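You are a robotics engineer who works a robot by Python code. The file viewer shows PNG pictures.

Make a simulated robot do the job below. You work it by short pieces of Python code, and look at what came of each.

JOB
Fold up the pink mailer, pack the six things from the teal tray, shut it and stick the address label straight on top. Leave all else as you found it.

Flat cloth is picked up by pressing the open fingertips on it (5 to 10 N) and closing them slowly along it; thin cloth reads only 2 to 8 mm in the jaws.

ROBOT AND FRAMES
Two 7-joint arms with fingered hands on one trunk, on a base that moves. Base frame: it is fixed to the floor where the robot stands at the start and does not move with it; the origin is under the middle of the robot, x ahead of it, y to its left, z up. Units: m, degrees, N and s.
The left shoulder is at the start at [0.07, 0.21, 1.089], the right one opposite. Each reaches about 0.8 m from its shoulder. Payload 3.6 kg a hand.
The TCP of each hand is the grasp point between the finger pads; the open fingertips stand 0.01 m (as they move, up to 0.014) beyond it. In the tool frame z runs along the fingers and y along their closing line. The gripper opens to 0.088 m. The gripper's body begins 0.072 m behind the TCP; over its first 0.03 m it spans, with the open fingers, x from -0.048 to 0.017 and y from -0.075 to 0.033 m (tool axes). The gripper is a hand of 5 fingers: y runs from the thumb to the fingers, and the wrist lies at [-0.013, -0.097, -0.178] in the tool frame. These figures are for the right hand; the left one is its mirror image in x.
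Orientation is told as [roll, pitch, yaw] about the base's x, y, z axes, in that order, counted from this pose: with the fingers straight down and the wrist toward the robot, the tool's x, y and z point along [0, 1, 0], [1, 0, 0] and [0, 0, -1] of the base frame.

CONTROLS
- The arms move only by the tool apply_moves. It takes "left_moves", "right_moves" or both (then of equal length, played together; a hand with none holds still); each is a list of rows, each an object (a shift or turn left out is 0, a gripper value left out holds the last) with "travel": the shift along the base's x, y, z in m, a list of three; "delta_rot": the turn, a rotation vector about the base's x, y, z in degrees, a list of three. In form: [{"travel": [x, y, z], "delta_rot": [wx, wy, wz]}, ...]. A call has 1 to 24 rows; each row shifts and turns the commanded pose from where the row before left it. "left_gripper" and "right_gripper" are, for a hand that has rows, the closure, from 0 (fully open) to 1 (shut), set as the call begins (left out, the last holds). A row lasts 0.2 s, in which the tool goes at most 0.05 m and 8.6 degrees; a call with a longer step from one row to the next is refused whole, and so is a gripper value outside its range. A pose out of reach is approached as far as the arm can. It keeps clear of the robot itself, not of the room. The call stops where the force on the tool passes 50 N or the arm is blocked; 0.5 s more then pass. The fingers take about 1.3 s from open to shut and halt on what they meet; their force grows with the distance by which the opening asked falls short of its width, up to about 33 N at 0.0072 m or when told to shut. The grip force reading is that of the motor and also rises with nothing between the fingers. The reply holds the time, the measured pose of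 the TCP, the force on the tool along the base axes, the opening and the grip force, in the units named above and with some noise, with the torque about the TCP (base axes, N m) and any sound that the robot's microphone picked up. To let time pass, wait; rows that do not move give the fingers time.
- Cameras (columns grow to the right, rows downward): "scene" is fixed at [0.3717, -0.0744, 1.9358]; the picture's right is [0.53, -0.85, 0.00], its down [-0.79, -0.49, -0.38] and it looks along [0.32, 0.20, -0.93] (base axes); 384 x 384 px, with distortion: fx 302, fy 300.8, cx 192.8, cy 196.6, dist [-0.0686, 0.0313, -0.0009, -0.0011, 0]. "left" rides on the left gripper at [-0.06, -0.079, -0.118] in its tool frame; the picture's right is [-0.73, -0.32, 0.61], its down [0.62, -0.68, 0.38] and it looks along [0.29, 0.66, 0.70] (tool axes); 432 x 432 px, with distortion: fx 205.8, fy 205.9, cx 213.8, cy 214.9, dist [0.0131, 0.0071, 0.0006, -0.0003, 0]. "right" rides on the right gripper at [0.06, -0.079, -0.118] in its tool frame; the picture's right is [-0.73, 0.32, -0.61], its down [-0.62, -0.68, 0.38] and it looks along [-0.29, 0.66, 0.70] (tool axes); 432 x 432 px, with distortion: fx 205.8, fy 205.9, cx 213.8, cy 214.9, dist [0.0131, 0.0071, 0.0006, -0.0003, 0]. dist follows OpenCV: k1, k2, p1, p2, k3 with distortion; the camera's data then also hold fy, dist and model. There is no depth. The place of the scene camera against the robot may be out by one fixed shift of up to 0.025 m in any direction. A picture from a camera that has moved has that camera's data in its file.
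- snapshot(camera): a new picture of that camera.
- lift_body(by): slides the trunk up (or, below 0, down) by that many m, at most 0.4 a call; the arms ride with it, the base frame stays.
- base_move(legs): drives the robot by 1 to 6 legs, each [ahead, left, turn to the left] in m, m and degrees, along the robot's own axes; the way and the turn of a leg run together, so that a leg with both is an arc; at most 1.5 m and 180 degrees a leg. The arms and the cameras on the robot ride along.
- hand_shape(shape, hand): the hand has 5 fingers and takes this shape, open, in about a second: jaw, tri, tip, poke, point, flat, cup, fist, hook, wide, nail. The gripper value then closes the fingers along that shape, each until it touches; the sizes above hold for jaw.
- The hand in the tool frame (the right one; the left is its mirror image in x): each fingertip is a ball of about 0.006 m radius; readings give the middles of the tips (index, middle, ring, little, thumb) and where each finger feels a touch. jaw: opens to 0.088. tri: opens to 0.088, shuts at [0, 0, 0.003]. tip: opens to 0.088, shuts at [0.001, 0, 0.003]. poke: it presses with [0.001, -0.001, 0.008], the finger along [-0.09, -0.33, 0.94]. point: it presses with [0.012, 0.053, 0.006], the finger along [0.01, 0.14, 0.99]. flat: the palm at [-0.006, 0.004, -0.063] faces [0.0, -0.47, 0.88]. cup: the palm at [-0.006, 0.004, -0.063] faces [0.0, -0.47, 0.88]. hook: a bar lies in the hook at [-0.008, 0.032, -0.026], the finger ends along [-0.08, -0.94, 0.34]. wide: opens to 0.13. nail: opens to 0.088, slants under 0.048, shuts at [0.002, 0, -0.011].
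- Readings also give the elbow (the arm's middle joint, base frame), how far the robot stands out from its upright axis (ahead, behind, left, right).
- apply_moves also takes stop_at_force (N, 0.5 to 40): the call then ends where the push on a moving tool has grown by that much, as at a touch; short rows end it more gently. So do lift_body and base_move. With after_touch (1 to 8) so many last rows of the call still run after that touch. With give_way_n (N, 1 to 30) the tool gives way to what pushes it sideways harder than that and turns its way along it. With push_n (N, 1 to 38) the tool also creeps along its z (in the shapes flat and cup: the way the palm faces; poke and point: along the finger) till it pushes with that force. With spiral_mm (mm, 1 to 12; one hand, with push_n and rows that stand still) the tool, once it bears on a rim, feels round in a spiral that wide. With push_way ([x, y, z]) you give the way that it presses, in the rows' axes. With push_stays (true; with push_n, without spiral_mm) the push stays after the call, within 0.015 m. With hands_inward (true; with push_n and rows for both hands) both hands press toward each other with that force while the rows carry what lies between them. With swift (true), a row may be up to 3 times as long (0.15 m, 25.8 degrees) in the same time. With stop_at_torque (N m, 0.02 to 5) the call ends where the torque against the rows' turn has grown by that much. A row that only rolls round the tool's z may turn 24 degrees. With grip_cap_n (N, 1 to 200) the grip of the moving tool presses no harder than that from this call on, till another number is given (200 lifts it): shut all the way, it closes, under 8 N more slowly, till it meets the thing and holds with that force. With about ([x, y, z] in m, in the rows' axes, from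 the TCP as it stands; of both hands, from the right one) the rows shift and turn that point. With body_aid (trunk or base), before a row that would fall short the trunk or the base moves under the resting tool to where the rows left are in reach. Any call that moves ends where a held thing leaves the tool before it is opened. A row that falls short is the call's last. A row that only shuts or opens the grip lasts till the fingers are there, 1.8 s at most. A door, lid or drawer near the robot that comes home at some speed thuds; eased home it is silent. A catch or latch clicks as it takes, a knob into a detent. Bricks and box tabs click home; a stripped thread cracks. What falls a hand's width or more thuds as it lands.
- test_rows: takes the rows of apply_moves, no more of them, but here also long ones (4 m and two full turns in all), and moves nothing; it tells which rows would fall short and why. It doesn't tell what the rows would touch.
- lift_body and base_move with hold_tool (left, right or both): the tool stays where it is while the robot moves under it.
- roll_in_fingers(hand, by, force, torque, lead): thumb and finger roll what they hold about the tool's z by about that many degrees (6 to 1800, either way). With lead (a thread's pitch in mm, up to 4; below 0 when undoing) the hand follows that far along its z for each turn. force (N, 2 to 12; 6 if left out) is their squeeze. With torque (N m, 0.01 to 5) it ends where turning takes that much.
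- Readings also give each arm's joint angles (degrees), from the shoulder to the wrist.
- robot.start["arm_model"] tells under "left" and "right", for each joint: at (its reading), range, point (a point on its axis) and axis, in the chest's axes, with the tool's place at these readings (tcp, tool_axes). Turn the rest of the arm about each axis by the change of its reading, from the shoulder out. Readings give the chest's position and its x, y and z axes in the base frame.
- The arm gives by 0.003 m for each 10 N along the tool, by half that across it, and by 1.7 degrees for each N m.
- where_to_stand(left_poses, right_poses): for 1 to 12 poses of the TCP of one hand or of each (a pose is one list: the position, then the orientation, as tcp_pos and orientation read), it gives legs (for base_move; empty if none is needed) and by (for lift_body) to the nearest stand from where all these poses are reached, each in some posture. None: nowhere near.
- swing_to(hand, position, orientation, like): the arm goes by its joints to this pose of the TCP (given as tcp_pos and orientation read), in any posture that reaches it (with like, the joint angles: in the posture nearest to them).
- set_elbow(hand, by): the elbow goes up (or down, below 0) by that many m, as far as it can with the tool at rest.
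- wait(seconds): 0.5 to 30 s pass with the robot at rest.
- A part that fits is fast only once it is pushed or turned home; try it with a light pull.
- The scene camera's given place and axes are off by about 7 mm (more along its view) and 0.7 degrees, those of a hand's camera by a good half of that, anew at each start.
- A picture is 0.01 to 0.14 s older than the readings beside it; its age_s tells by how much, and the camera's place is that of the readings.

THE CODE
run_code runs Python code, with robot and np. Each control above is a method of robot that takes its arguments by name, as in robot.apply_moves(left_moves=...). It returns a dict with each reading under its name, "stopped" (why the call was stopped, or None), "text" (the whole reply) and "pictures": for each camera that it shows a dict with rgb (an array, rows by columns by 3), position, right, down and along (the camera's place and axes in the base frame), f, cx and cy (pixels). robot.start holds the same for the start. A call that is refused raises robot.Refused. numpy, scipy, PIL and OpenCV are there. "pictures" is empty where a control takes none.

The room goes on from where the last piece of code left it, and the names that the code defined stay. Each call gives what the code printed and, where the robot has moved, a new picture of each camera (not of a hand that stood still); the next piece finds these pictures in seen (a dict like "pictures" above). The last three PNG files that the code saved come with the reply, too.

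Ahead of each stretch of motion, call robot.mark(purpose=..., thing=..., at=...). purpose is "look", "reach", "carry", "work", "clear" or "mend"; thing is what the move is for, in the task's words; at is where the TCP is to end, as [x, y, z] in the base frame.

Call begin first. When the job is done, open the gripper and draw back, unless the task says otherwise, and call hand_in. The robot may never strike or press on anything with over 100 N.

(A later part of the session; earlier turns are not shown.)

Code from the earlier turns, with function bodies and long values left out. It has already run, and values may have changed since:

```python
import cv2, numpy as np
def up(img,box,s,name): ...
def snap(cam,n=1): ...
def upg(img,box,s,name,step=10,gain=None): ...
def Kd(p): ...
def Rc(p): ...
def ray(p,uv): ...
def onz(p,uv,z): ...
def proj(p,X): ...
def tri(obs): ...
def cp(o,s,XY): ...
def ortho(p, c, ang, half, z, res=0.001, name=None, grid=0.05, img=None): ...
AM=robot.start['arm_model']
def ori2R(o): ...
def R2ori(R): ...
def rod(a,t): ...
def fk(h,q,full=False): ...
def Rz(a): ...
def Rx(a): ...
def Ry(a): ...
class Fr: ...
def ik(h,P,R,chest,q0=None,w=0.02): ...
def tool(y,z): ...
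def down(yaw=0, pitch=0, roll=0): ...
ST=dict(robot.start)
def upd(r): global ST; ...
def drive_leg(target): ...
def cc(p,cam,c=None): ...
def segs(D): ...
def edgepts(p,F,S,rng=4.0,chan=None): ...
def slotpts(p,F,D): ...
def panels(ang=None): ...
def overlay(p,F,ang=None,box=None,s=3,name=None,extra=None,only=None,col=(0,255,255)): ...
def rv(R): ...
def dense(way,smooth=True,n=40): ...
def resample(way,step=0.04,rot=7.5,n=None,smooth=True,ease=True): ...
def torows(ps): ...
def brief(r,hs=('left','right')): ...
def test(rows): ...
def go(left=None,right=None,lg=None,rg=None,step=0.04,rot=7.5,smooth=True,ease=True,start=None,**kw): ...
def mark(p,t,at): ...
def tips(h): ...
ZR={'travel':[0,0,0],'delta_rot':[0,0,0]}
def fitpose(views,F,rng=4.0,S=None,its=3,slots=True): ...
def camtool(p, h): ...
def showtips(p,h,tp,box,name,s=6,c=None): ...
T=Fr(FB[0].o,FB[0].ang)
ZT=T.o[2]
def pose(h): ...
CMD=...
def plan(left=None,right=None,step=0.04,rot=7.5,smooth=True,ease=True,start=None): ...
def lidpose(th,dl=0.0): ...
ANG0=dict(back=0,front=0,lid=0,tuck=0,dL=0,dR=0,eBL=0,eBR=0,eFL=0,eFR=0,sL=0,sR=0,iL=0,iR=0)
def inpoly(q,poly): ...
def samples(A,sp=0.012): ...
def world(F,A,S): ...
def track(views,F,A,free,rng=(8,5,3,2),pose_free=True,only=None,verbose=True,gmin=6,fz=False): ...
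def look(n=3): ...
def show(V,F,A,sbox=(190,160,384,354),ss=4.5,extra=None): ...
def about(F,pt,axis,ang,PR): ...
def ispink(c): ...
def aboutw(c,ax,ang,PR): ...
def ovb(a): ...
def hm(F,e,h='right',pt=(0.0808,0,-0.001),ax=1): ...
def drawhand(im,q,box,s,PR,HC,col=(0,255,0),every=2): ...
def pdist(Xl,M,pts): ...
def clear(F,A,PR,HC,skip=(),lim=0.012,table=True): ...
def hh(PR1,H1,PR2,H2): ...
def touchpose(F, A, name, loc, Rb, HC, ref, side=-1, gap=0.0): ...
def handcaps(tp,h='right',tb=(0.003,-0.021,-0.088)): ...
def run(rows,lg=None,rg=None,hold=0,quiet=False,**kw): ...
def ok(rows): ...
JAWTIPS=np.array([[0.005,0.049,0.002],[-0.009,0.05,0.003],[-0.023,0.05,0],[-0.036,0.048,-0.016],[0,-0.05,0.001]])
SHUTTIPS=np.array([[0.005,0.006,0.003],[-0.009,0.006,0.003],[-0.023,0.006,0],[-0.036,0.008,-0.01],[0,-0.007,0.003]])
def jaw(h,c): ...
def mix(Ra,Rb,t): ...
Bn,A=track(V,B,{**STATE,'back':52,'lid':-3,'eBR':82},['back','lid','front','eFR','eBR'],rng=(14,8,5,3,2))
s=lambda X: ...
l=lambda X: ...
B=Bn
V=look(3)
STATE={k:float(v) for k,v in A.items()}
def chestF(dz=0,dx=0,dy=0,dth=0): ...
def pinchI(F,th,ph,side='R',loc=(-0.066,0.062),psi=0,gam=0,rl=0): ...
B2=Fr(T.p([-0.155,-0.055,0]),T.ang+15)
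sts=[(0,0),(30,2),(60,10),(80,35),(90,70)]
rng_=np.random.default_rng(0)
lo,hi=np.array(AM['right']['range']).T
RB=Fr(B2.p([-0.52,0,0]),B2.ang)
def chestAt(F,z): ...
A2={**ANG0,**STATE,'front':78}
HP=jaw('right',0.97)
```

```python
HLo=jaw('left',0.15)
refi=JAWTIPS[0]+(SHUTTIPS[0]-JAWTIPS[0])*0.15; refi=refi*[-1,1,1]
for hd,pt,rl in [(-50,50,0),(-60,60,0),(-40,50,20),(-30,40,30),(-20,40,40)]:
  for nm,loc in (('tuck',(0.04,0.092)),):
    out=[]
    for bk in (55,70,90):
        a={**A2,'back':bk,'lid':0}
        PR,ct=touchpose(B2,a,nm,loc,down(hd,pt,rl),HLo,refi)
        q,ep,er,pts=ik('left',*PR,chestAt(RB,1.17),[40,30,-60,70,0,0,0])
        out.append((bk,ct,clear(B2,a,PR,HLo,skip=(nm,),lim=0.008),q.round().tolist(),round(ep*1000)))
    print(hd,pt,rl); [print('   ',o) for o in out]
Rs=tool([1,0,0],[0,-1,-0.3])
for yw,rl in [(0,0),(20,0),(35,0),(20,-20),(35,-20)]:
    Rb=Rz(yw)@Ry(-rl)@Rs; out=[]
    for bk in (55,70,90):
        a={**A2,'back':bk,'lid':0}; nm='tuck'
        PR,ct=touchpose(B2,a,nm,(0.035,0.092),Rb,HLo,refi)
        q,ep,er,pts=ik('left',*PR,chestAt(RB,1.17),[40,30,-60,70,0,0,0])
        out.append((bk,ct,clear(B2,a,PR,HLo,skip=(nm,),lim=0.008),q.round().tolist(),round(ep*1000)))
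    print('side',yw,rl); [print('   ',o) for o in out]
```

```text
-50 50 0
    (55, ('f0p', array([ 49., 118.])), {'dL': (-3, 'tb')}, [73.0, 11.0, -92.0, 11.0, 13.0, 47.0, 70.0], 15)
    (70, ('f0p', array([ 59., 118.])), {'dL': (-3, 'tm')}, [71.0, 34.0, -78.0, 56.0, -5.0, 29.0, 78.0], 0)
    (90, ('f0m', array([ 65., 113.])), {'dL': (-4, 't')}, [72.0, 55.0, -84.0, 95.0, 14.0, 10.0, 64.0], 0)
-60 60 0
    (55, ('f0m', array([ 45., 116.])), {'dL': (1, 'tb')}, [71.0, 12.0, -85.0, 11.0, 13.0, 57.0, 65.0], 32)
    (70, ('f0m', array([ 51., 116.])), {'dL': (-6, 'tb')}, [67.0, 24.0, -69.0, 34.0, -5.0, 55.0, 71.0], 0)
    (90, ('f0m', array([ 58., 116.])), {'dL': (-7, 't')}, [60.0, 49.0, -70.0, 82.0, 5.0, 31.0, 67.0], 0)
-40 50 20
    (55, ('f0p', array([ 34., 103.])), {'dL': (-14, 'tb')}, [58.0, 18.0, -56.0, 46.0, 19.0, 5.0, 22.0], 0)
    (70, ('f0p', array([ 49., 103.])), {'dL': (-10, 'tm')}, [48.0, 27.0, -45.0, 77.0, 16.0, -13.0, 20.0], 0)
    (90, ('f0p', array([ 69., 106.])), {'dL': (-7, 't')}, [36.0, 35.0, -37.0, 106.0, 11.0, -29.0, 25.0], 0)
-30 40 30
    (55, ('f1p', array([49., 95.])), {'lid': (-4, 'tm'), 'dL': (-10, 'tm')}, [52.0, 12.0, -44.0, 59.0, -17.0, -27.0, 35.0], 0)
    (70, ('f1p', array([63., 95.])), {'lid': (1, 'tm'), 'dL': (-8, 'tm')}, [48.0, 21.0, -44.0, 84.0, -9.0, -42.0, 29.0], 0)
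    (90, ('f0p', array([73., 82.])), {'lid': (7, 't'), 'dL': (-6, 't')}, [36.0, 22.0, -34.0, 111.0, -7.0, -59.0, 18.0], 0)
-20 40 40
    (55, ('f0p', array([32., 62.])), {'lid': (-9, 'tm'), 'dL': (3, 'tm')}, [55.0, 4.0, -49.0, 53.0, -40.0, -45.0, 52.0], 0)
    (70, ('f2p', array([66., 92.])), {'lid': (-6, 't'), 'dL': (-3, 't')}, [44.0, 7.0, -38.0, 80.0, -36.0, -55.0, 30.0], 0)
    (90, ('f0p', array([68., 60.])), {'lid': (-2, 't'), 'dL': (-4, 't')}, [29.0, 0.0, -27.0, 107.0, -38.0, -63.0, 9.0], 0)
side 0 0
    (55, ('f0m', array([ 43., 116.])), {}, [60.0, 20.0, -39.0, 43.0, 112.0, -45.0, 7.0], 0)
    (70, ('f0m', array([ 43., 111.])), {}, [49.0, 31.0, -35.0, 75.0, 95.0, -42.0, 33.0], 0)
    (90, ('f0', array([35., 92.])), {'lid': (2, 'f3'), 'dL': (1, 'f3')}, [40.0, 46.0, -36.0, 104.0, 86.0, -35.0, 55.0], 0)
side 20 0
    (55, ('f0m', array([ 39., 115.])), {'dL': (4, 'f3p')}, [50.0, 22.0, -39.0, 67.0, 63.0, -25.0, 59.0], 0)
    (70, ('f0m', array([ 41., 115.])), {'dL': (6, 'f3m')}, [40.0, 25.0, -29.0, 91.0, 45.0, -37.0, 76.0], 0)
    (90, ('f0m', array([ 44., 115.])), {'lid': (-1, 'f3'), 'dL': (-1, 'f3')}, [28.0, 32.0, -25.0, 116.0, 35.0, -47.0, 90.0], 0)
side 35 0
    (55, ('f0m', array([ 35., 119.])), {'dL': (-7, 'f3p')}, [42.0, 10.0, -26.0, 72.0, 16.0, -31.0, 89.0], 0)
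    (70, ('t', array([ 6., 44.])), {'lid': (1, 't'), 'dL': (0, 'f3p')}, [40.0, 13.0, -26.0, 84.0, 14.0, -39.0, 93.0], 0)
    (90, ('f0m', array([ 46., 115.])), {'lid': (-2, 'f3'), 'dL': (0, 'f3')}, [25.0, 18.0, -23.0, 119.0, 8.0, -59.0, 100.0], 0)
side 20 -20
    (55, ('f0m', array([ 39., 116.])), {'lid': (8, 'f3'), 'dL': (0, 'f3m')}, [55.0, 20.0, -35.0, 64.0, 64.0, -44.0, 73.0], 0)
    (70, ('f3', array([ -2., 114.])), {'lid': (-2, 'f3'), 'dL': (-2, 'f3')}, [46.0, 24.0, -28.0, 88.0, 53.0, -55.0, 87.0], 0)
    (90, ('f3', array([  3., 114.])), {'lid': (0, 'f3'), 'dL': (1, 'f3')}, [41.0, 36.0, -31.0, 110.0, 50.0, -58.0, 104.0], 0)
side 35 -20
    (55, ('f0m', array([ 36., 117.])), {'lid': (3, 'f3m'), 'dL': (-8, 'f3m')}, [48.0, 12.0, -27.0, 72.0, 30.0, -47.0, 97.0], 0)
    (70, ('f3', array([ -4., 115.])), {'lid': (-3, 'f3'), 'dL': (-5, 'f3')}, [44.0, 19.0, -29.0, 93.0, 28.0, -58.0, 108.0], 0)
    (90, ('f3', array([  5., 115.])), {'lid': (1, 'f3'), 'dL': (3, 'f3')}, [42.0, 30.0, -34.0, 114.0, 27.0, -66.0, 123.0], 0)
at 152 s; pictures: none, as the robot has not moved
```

```python
for z in (1.23,1.16):
    ch=chestAt(RB,z); q=[-20,6,18,126,36,-61,151]
    print('z',z)
    for th,ph,psi,gam in [(0,0,12,0),(30,2,12,0),(60,15,15,0),(80,50,10,5),(90,68,0,10)]:
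        q,ep,er,pts=ik('right',*pinchI(B2,th,ph,psi=psi,gam=gam),ch,q,w=0.03)
        print('   ',th,ph,q.round(),round(ep*1000),round(er,1),'elbow',RB.inv(ch.p(pts[3])).round(2),'wrist',RB.inv(ch.p(pts[5])).round(2))
    for p_,R_ in [((-0.1,-0.12,0.1),down(20,70,0)),((-0.08,-0.15,0.12),down(55,45,0)),((-0.05,-0.1,0.07),down(90,30)),((-0.05,-0.12,0.03),down(90,0))]:
        q,ep,er,pts=ik('right',B2.p(p_),B2.r(R_),ch,q,w=0.03)
        print('   ',p_,q.round(),round(ep*1000),round(er,1),'elbow',RB.inv(ch.p(pts[3])).round(2))
    q=ST['left_joint angles']
    for F_,p_,R_ in [(B,(-0.095,0,0.06),down(0)),(B2,(-0.09,0,0.06),down(0)),(B2,(0,0.04,0.005),down(-35)),(B2,(0.24,0.06,0.23),down(-10,30)),(B2,(0.03,0.06,0.29),down(-10,10)),(B2,(0.02,-0.06,0.11),down(-80,20))]:
        q,ep,er,pts=ik('left',F_.p(p_),F_.r(R_),ch,q,w=0.03)
        print('  L ',p_,q.round(),round(ep*1000),round(er,1),'elbow',RB.inv(ch.p(pts[3])).round(2))
print(B.inv(pose('left')[0]),R2ori(B.R.T@pose('left')[1]))
```

```text
z 1.23
    0 0 [-19.   1.  15. 104.  38. -41. 137.] 0 0.0 elbow [-0.   -0.22  0.15] wrist [ 0.27 -0.3   0.1 ]
    30 2 [-21.  -6.   6. 121.  -9. -46. 146.] 0 0.0 elbow [-0.01 -0.18  0.15] wrist [ 0.27 -0.22  0.17]
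    60 15 [-19.  -6. -19. 120. -66. -58. 151.] 0 0.0 elbow [-0.   -0.17  0.15] wrist [ 0.28 -0.1   0.19]
    80 50 [ -11.   -1.  -35.   95. -113.  -67.  151.] 0 0.0 elbow [ 0.03 -0.19  0.14] wrist [ 0.27 -0.02  0.09]
    90 68 [  -5.   10.  -44.   87. -122.  -66.  144.] 0 0.0 elbow [ 0.06 -0.24  0.14] wrist [ 0.26 -0.05  0.04]
    (-0.1, -0.12, 0.1) [  -1.   44.  -57.  104. -112.  -53.  138.] 0 0.0 elbow [ 0.08 -0.41  0.21]
    (-0.08, -0.15, 0.12) [  83.   60. -139.  108. -106.  -41.  172.] 0 0.0 elbow [ 0.23 -0.47  0.41]
    (-0.05, -0.1, 0.07) [  90.   37. -147.   99. -112.  -32.  172.] 24 17.0 elbow [ 0.32 -0.38  0.42]
    (-0.05, -0.12, 0.03) [  95.   29. -147.   99. -104.   -0.  172.] 17 11.8 elbow [ 0.34 -0.35  0.45]
  L  (-0.095, 0, 0.06) [ 56.  46. -85. 105.  45. -43.  27.] 0 0.0 elbow [0.26 0.41 0.32]
  L  (-0.09, 0, 0.06) [  81.   15. -122.  110.   31.  -75.  117.] 0 0.0 elbow [0.36 0.26 0.38]
  L  (0, 0.04, 0.005) [ 57.  29. -93.  87.  35. -40.  44.] 0 0.0 elbow [0.3  0.34 0.29]
  L  (0.24, 0.06, 0.23) [ 68.  16. -70.  60.  16. -38.  55.] 0 0.0 elbow [0.35 0.27 0.34]
  L  (0.03, 0.06, 0.29) [ 106.   35. -108.  113.   50.  -63.   83.] 0 0.0 elbow [0.33 0.36 0.51]
  L  (0.02, -0.06, 0.11) [  78.   20. -111.   73.  -26.   22.  100.] 0 0.0 elbow [0.36 0.29 0.38]
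z 1.16
    0 0 [-19.   0.  16. 118.  32. -53. 146.] 0 0.0 elbow [-0.01 -0.22  0.08] wrist [ 0.27 -0.3   0.1 ]
    30 2 [-18.  -5.   5. 133.  -9. -61. 146.] 0 0.0 elbow [-0.   -0.19  0.08] wrist [ 0.27 -0.22  0.17]
    60 15 [-16.  -9. -20. 131. -62. -65. 136.] 0 0.0 elbow [ 0.01 -0.15  0.08] wrist [ 0.28 -0.1   0.19]
    80 50 [ -12.   -1.  -36.  109. -108.  -64.  136.] 0 0.0 elbow [ 0.03 -0.19  0.07] wrist [ 0.27 -0.02  0.09]
    90 68 [  -7.   13.  -44.  103. -115.  -60.  130.] 0 0.0 elbow [ 0.05 -0.26  0.07] wrist [ 0.26 -0.05  0.04]
    (-0.1, -0.12, 0.1) [  -4.   49.  -50.  120. -103.  -46.  127.] 0 0.0 elbow [ 0.07 -0.43  0.16]
    (-0.08, -0.15, 0.12) [ 101.   66. -147.  120. -102.  -34.  172.] 1 0.5 elbow [ 0.21 -0.48  0.38]
    (-0.05, -0.1, 0.07) [ 101.   42. -147.  110. -108.  -25.  172.] 28 18.1 elbow [ 0.3  -0.41  0.4 ]
    (-0.05, -0.12, 0.03) [  92.   41. -124.   95.  -50.   33.  113.] 0 0.0 elbow [ 0.31 -0.39  0.37]
  L  (-0.095, 0, 0.06) [ 67.  49. -89. 112.  53. -48.  30.] 0 0.0 elbow [0.27 0.42 0.29]
  L  (-0.09, 0, 0.06) [  99.   11. -127.  118.   44.  -71.  124.] 0 0.0 elbow [0.37 0.25 0.41]
  L  (0, 0.04, 0.005) [ 70.  33. -99.  97.  41. -45.  49.] 0 0.0 elbow [0.32 0.35 0.28]
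  L  (0.24, 0.06, 0.23) [ 78.  19. -76.  64.  27. -43.  55.] 0 0.0 elbow [0.36 0.28 0.32]
  L  (0.03, 0.06, 0.29) [ 117.   34. -109.  111.   63.  -62.   78.] 0 0.0 elbow [0.31 0.36 0.49]
  L  (0.02, -0.06, 0.11) [  93.   21. -120.   81.  -13.   20.   99.] 0 0.0 elbow [0.36 0.3  0.38]
[0.0015 0.024  0.005 ] [  0.2284  -0.291  -11.8471]
at 152 s; pictures: none, as the robot has not moved
```

```python
x,y,hd=ST['robot x, y, heading']; Rnow=Fr([x,y,ZT],hd)
def rollway(F,side='R',sts=None):
    sts=sts or [(0,0,8,0),(15,1,8,0),(30,2,8,0),(45,6,8,0),(60,15,8,0),(72,30,6,0),(80,50,4,0),(86,60,2,5),(90,68,0,10)]
    return [pinchI(F,th,ph,side,psi=psi,gam=gam) for th,ph,psi,gam in sts]
for du,dv,dz in [(0.52,0,0),(0.52,-0.06,0),(0.56,0,0),(0.52,0,0.07),(0.56,0,0.07)]:
    Fv=Fr(Rnow.p([du,dv,dz]),hd)
    W=rollway(Fv)
    pre=(W[0][0]-W[0][1][:,2]*0.04,W[0][1])
    rows=plan(right=[pre]+W,step=0.05,rot=8.5,smooth=False)
    print((du,dv,dz),end=' '); test(rows)
```

```text
(0.52, 0, 0) TEST 34 rows: every row is in reach
right fingertips at the last pose, as now bent (base frame): [[0.731, -0.389, 0.937], [0.736, -0.401, 0.932], [0.737, -0.415, 0.927], [0.725, -0.431, 0.922], [0.705, -0.362, 0.845]]
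(0.52, -0.06, 0) TEST 34 rows: every row is in reach
right fingertips at the last pose, as now bent (base frame): [[0.748, -0.447, 0.937], [0.753, -0.459, 0.932], [0.754, -0.473, 0.927], [0.741, -0.488, 0.922], [0.722, -0.42, 0.845]]
(0.56, 0, 0) TEST 34 rows: every row is in reach
right fingertips at the last pose, as now bent (base frame): [[0.77, -0.378, 0.937], [0.775, -0.39, 0.932], [0.776, -0.405, 0.927], [0.763, -0.42, 0.922], [0.744, -0.352, 0.845]]
(0.52, 0, 0.07) TEST 34 rows: every row is in reach
right fingertips at the last pose, as now bent (base frame): [[0.731, -0.389, 1.007], [0.736, -0.401, 1.002], [0.737, -0.415, 0.997], [0.725, -0.431, 0.992], [0.705, -0.362, 0.915]]
(0.56, 0, 0.07) TEST 34 rows: every row is in reach
right fingertips at the last pose, as now bent (base frame): [[0.77, -0.378, 1.007], [0.775, -0.39, 1.002], [0.776, -0.405, 0.997], [0.763, -0.42, 0.992], [0.744, -0.352, 0.915]]
at 152 s; pictures: scene
```

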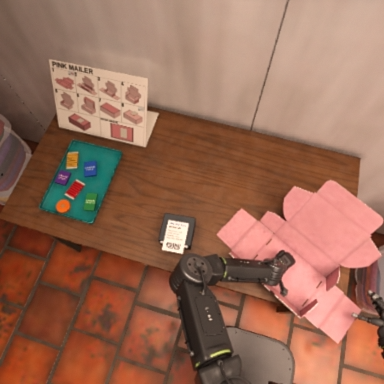

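```python
ch=chestAt(RB,1.23); q=[78,20,-111,73,-26,22,100]
for p_,R_ in [((0,-0.11,0.1),down(-90,-20)),((0,-0.11,0.05),down(-90,0)),((0,-0.12,0.03),down(-90,0))]:
    q,ep,er,pts=ik('left',B2.p(p_),B2.r(R_),ch,q,w=0.03); print(q.round(),round(ep*1000),round(er,1),RB.inv(ch.p(pts[3])).round(2))
CMD['left']=pose('left'); P,R=CMD['left']
mark('reach','pink mailer (front wall, to turn the blank)',B.p([-0.1,0,0.06]))
r=go(left=[(P+[0,0,0.04],R),(P+[0,0,0.105]+B.R@[-0.005,0,0],R)],lg=0.3)
CMD['left']=pose('left')
leg=drive_leg(RB); print(leg)
r=upd(robot.base_move(legs=[leg])); brief(r); print(ST['robot x, y, heading'],RB.o,RB.ang)
for h in CMD: CMD[h]=pose(h); print(h,B.inv(CMD[h][0]),R2ori(B.R.T@CMD[h][1]))
V=look(3); Bn,A=track(V,B,STATE,['back','front','lid','eFR','eBR']); show(V,Bn,A)
```

```text
[  80.   -8. -107.   50.  -77.   58.  144.] 0 0.0 [0.36 0.14 0.39]
[ 66.   2. -93.  53. -77.  45. 128.] 0 0.0 [0.35 0.19 0.32]
[ 63.  -1. -91.  46. -78.  46. 124.] 0 0.0 [0.34 0.17 0.31]
t 153.7 stopped: None
  left [0.6999, -0.2516, 0.8869] [0.2, 0.0, -23.2] F [-0.1, 0.3, -0.7] M [-0.04, -0.01, -0.01] open 0.0605 grip 0.1 q [78.9, 42.0, -108.4, 113.9, 39.3, -44.0, 55.1]
  | left joints allow a turn about the tool's z of: [20.0, -140.0]
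  err left [-0.9  0.4 -7.1] [-0.1  0.3  0.1]
[-0.08247485332316783, -0.13149762331464424, 15.107761155561162]
t 155.6 stopped: None
  left [0.6131, -0.3003, 0.8868] [0.2, -0.1, -8.0] F [-0.3, 0.3, 0.2] M [0.02, -0.02, -0.01] open 0.0605 grip 0.1 q [79.0, 42.1, -108.3, 114.0, 39.3, -44.0, 55.1]
  right [0.7042, -0.5686, 0.8588] [67.8, 0.2, 3.2] F [-0.1, -0.2, 0.8] M [0.03, 0.03, -0.02] open 0.083 grip 0.0 q [-29.2, 40.8, -8.6, 114.7, 31.6, -3.7, 75.0]
[0.2488, -0.6006, 31.2] [ 0.2454 -0.5954  0.7838] 31.207761155561162
right [ 0.0631 -0.286   0.0744] [67.7589  0.1219 14.7732]
left [-0.0801 -0.0409  0.1039] [0.1335 0.0274 3.3035]
track [-0.1322 -0.0091] -27.6 {'back': 52.9, 'front': 66.5, 'lid': -2.5, 'eFR': 79.9, 'eBR': 72.3} med 0.39 [191, 115, 198]
at 156 s; pictures: scene, right, left, a.png, b.png, c.png
```

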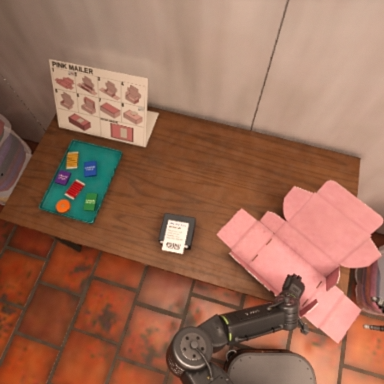

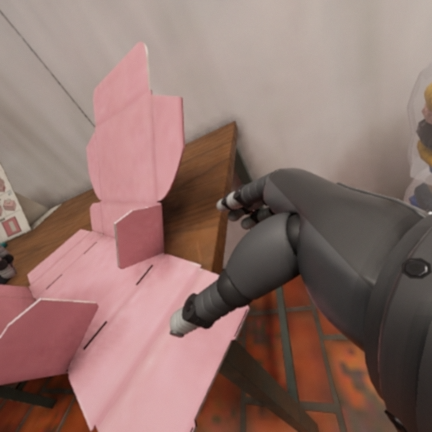

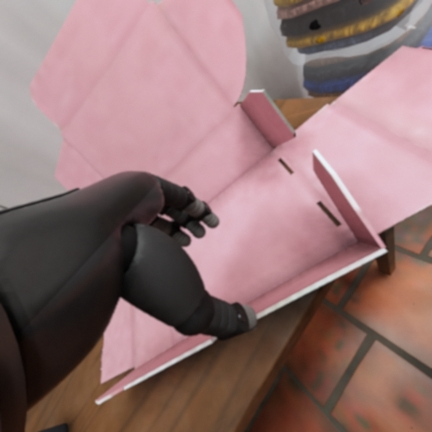

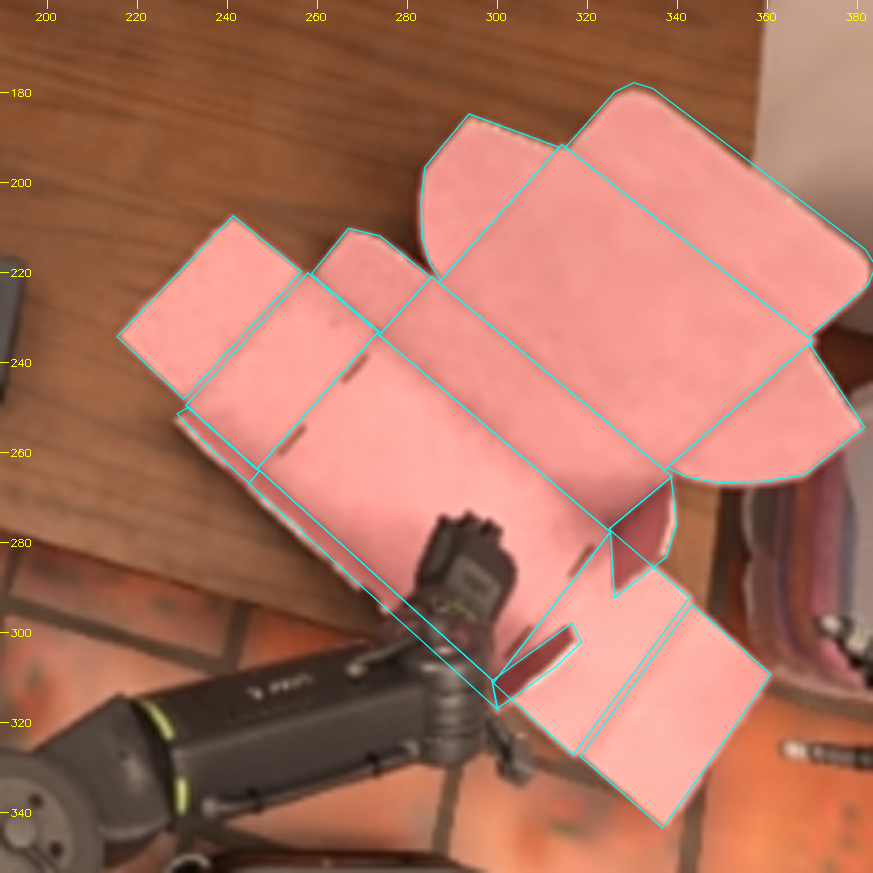

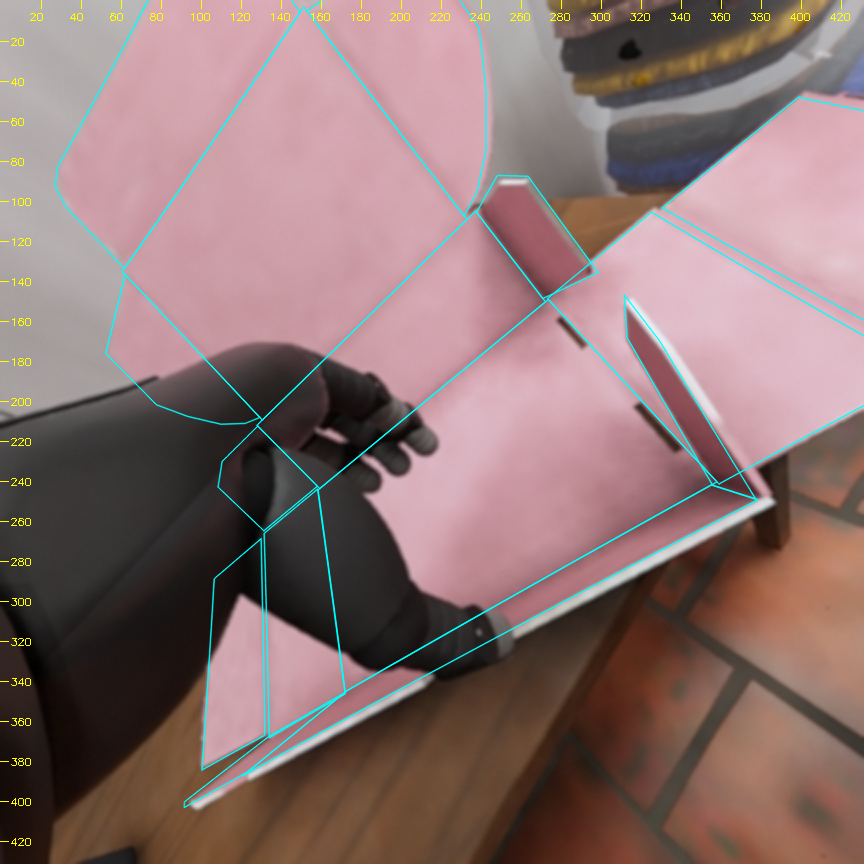

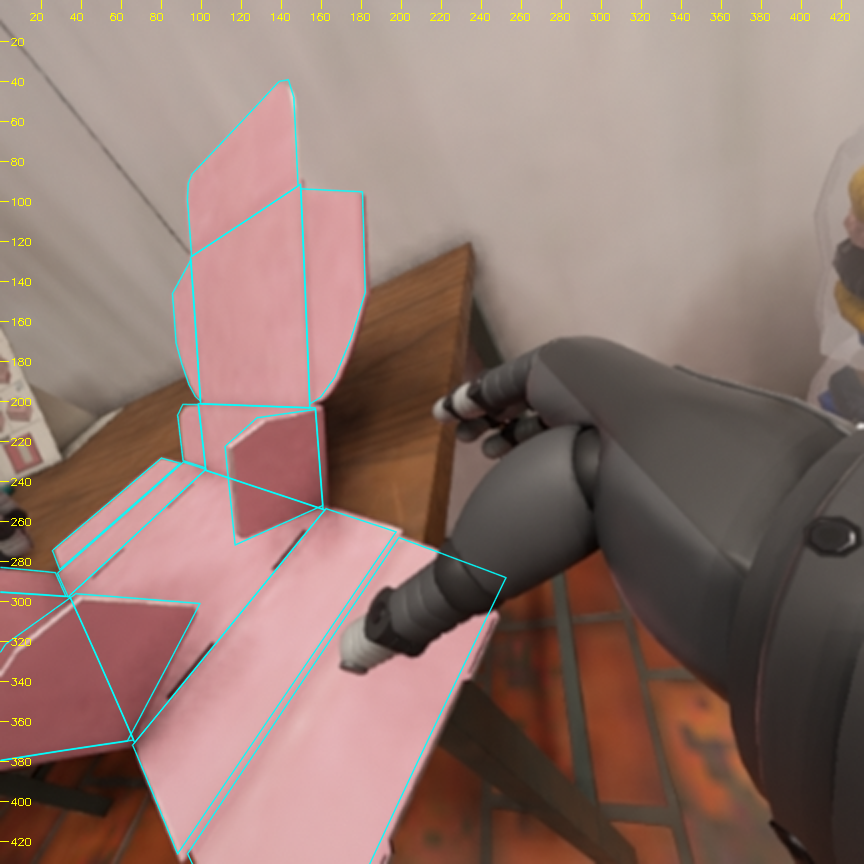

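```python
B=Bn; STATE.update(front=64,eFR=81)
def pinchF(F,al,r=0.06,v=-0.02,dp=None):
    a=np.radians(al); R=down(0,(90-al)*0.6 if dp is None else dp)
    p=np.array([-0.0808-r*np.cos(a)-0.0012,v,r*np.sin(a)])
    return F.p(p-R@[0,0,0.003]),F.r(R)
PL=pinchF(B,64)
print(clear(B,STATE,PL,jaw('left',0.3)))
W0=pinchI(B2,0,0,psi=8)
Rmid=(B2.p([-0.16,-0.31,0.075]),mix(CMD['right'][1],W0[1],0.4))
rows=ok(plan(left=[(PL[0]-PL[1][:,2]*0.03,mix(CMD['left'][1],PL[1],0.7)),PL],right=[Rmid]))
mark('reach','pink mailer (front wall, to turn the blank)',PL[0])
r=run(rows,lg=0.45,rg=0.4)
r=run({'left':[ZR]},lg=1,grip_cap_n=15)
print(ST['left_fingertips'])
V=look(2); Bn,A=track(V,B,STATE,['back','front','lid','eFR','eBR']); show(V,Bn,A)
```

```text
{}
TEST 7 rows: every row is in reach
left fingertips at the last pose, as now bent (base frame): [[0.622, -0.284, 0.847], [0.626, -0.271, 0.847], [0.628, -0.256, 0.85], [0.628, -0.244, 0.862], [0.554, -0.264, 0.828]]
right fingertips at the last pose, as now bent (base frame): [[0.756, -0.683, 0.836], [0.749, -0.681, 0.824], [0.74, -0.683, 0.811], [0.727, -0.696, 0.804], [0.673, -0.662, 0.887]]
t 157.8 stopped: None
  left [0.5884, -0.2718, 0.8404] [-0.1, -15.5, -11.1] F [-0.4, 0.1, 0.5] M [-0.01, -0.05, 0.01] open 0.0479 grip 0.0 q [57.5, 53.6, -98.6, 112.4, 6.4, -25.8, 63.2]
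  right [0.7146, -0.6728, 0.8579] [86.5, 33.7, -15.5] F [-0.1, 1.0, -0.4] M [0.02, 0.02, 0.01] open 0.0529 grip 0.0 q [-47.3, 40.1, 5.9, 115.5, 54.1, 1.5, 96.3]
  | left joints allow a turn about the tool's z of: [300.0, -60.0]
  | right joints allow a turn about the tool's z of: [140.0, -100.0]
  err left [-0.1  2.  -0.7] [-0.3  0.1  0.4]
  err right [ 0.2 -0.4  0.7] [-0.2 -0.   0. ]
t 160.2 stopped: None
  left [0.5885, -0.2718, 0.8405] [0.1, -15.6, -11.2] F [-0.6, 0.0, 0.0] M [0.06, -0.03, -0.1] open 0.0018 grip 15.0 q [57.6, 53.6, -98.6, 112.4, 6.3, -25.7, 63.1]
  | left_mean force: [0.15, -0.17, 0.16]
  | left_touch: [[-0.0039, 0.0005, 0.0033], [0.0094, 0.0012, 0.0038], [0.0231, 0.0003, 0.0007], -, [0.0003, -0.0029, 0.0003]]
  | right_mean force: [-0.16, 0.15, -0.07]
  | left joints allow a turn about the tool's z of: [300.0, -60.0]
  err left [ 0.1  2.  -0.6] [-0.1 -0.   0.2]
[[-0.0033, 0.0045, 0.0026], [0.0096, 0.0054, 0.0029], [0.0227, 0.0042, 0.0016], [0.0358, 0.0033, -0.0094], [-0.0003, -0.0058, 0.001]]
track [-0.1346 -0.0067] -27.3 {'back': 49.9, 'front': 61.6, 'lid': 0.0, 'eFR': 81.8, 'eBR': 72.8} med 0.37 [209, 113, 133]
at 160 s; pictures: scene, right, left, a.png, b.png, c.png
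```

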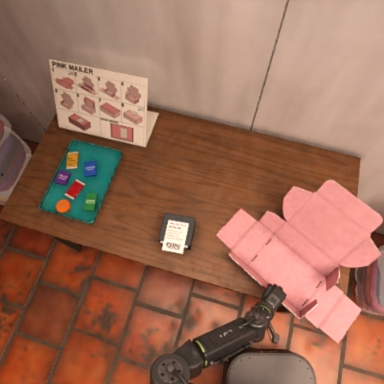

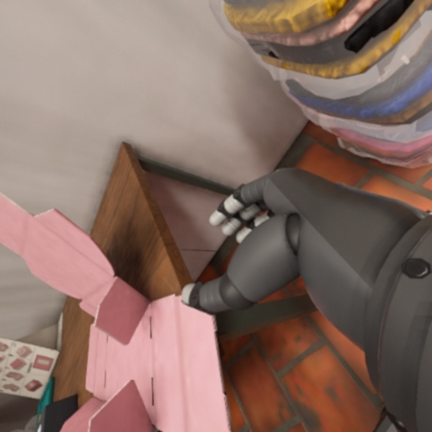

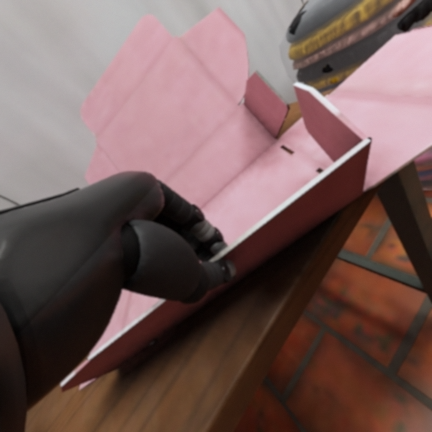

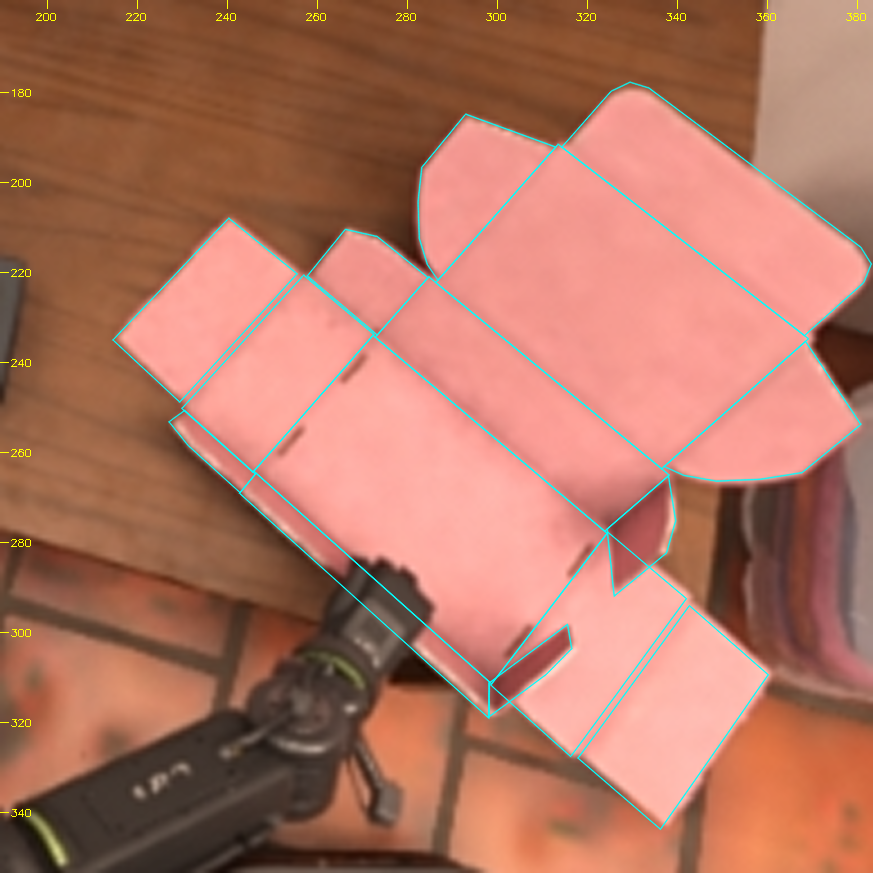

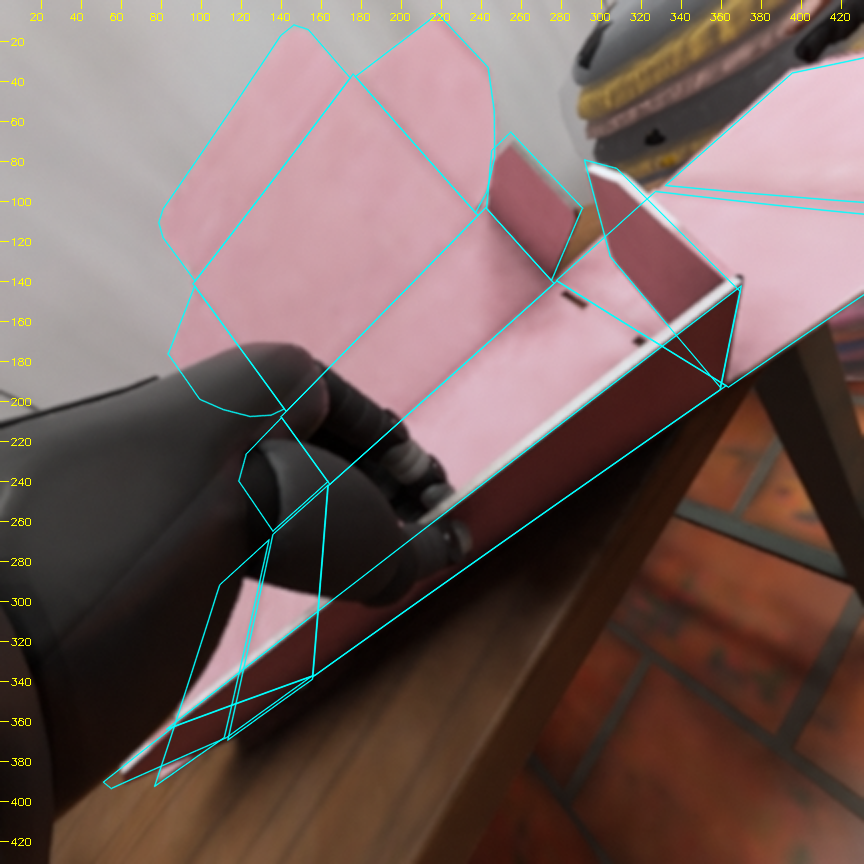

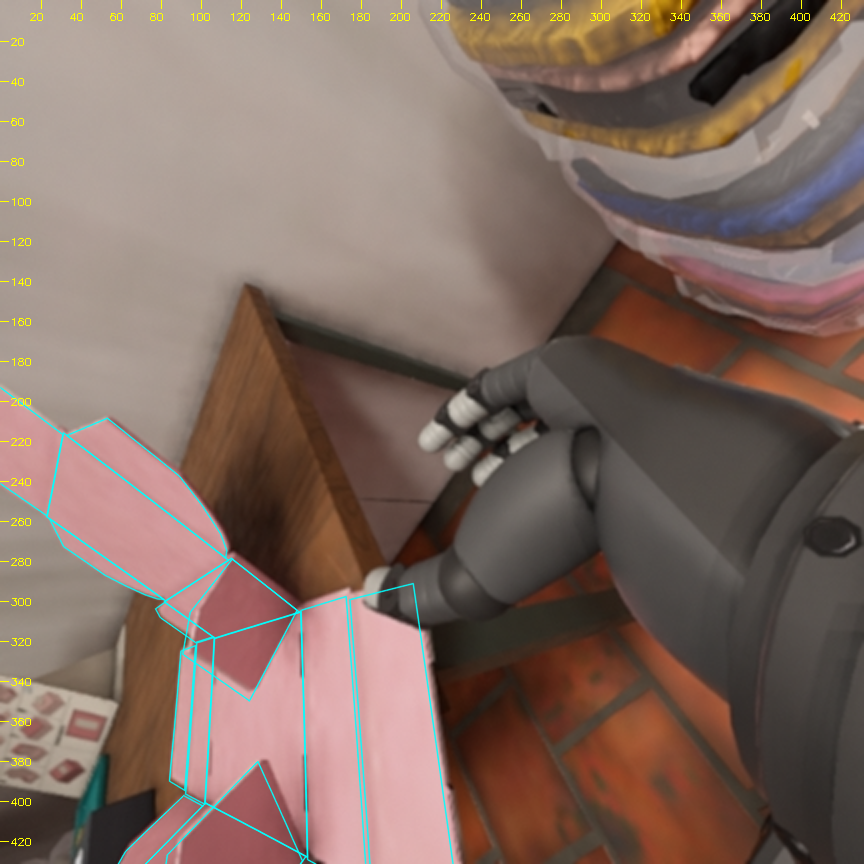

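```python
B=Fr((B.o+Bn.o)/2,(B.ang+Bn.ang)/2)
pl=B.inv(CMD['left'][0]); Rl=B.R.T@CMD['left'][1]
way=[]
for t in np.linspace(0,1,7)[1:]:
    ang=B.ang+(B2.ang-B.ang)*t; P=B.p(pl)*(1-t)+B2.p(pl)*t
    way.append((P,Rz(ang)@Rl))
Rhi=(B2.p([-0.15,-0.29,0.068]),mix(CMD['right'][1],W0[1],0.8))
rows=ok(plan(left=way,right=[Rhi],step=0.02,rot=4.5))
mark('carry','pink mailer (slide and turn the blank)',way[-1][0])
r=run(rows)
V=look(3); Bn,A=track(V,B2,STATE,['back','front','lid','eFR','eBR']); show(V,Bn,A,sbox=(170,150,384,364),ss=4)
```

```text
TEST 13 rows: every row is in reach
left fingertips at the last pose, as now bent (base frame): [[0.615, -0.398, 0.839], [0.609, -0.386, 0.838], [0.6, -0.374, 0.84], [0.591, -0.366, 0.851], [0.604, -0.4, 0.837]]
right fingertips at the last pose, as now bent (base frame): [[0.722, -0.655, 0.822], [0.712, -0.646, 0.818], [0.7, -0.639, 0.815], [0.684, -0.637, 0.811], [0.707, -0.646, 0.884]]
t 163.4 stopped: None
  left [0.608, -0.3979, 0.8409] [0.5, -15.6, 30.8] F [0.2, -0.5, 0.8] M [0.08, 0.04, -0.1] open 0.0017 grip 14.6 q [10.2, 12.9, -59.9, 113.2, -30.5, -80.8, 60.6]
  right [0.7095, -0.6515, 0.8517] [102.5, 78.7, -31.1] F [0.2, -0.7, -0.1] M [-0.01, -0.02, -0.03] open 0.0529 grip 0.1 q [-39.9, 8.4, 14.1, 125.5, 36.0, -33.8, 141.6]
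  | left_touch: [[-0.004, 0.0007, 0.0019], [0.0101, -0.0006, 0.0034], [0.023, -0.0006, 0.0007], -, [0.0004, -0.0018, 0.0008]]
  | left joints allow a turn about the tool's z of: [300.0, -20.0]
  | right joints allow a turn about the tool's z of: [140.0, -40.0]
  err left [-1.9  1.7 -0.2] [0.2 0.1 0. ]
  err right [-1.1  0.3 -0.6] [-0.   0.1 -0. ]
track [-0.1586 -0.0506] 18.6 {'back': 48.1, 'front': 62.3, 'lid': 0.2, 'eFR': 82.8, 'eBR': 75.4} med 0.54 [200, 69, 107]
at 163 s; pictures: scene, right, left, a.png, b.png, c.png
```

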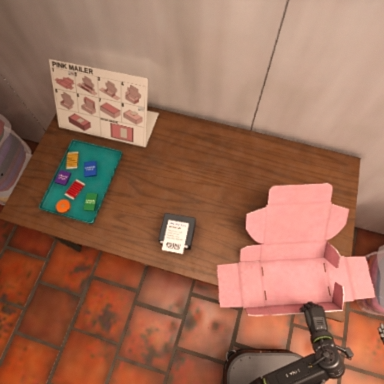

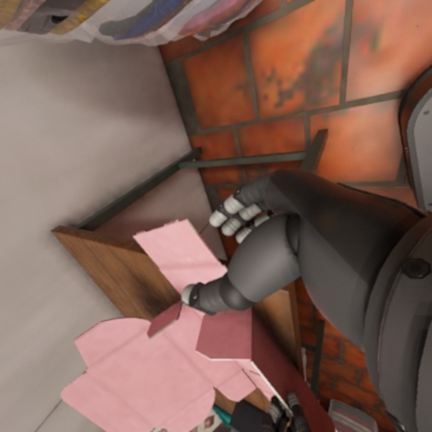

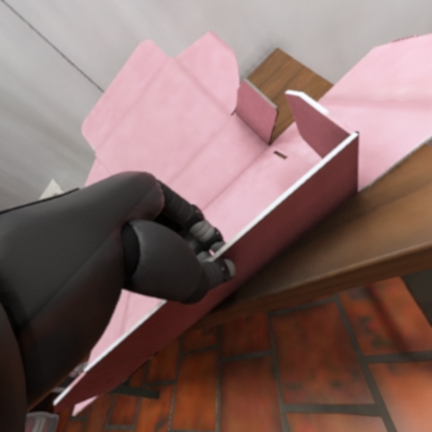

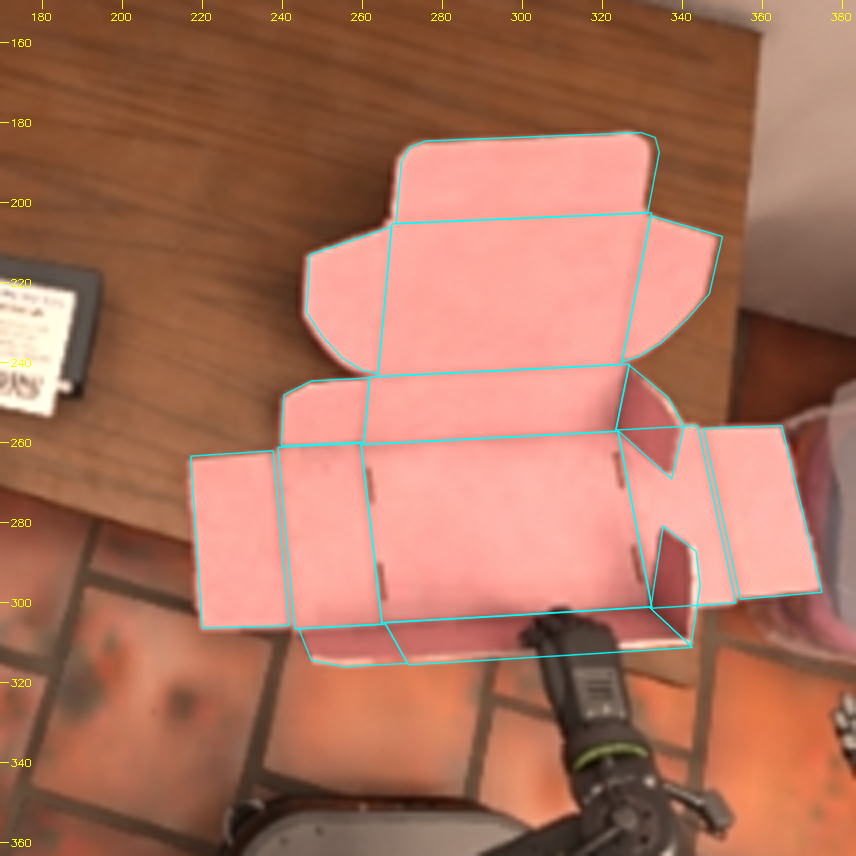

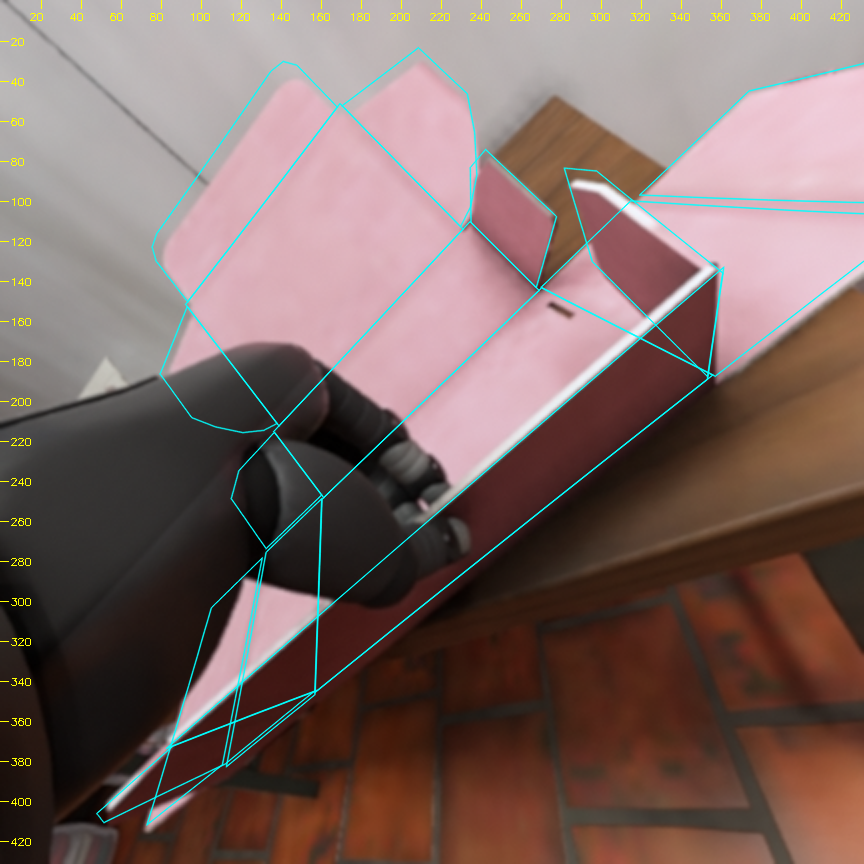

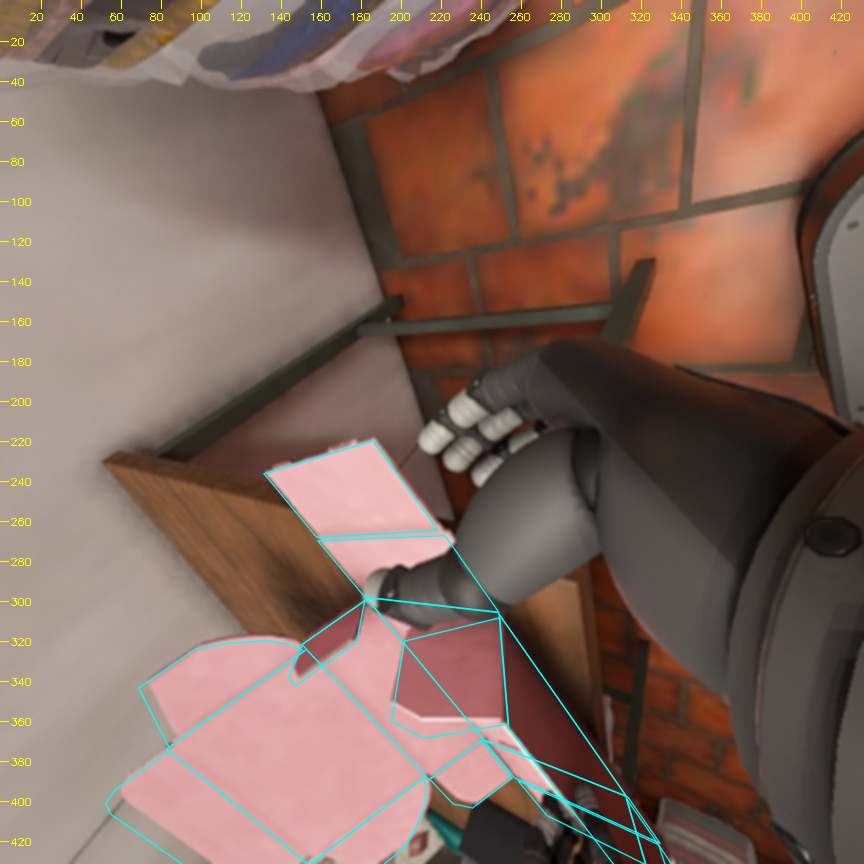

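```python
V=look(4)
Bn,A=track(V,Bn,A,['back','front','lid','eFR','eBR'],rng=(9,7,5,3,2))
Bn,A=track(V,Bn,A,['back','front','lid','eFR','eBR','sR','sL','iR','tuck'],rng=(5,3,2))
for i in range(3): track([V[i]],Bn,A,['back','front'],rng=(5,3,2))
show(V,Bn,A,sbox=(170,150,384,364),ss=4)
print(Bn.inv(pose('left')[0]))
```

```text
track [-0.1624 -0.0498] 18.9 {'back': 45.0, 'front': 64.0, 'lid': 0.9, 'eFR': 81.8, 'eBR': 73.2} med 0.45 [198, 127, 123]
track [-0.1639 -0.0505] 19.0 {'back': 43.2, 'front': 64.9, 'lid': 3.7, 'eFR': 82.2, 'eBR': 73.4, 'sR': -0.8, 'sL': -0.2, 'iR': 1.9, 'tuck': -1.4} med 0.4 [186, 139, 123]
track [-0.1598 -0.0478] 18.9 {'back': 45.7, 'front': 63.4} med 0.42 [226]
track [-0.1656 -0.0502] 18.8 {'back': 43.2, 'front': 65.6} med 0.16 [131]
track [-0.1639 -0.054 ] 19.7 {'back': 42.9, 'front': 63.6} med 0.3 [139]
[-0.1023 -0.0174  0.0566]
at 163 s; pictures: a.png, b.png, c.png
```

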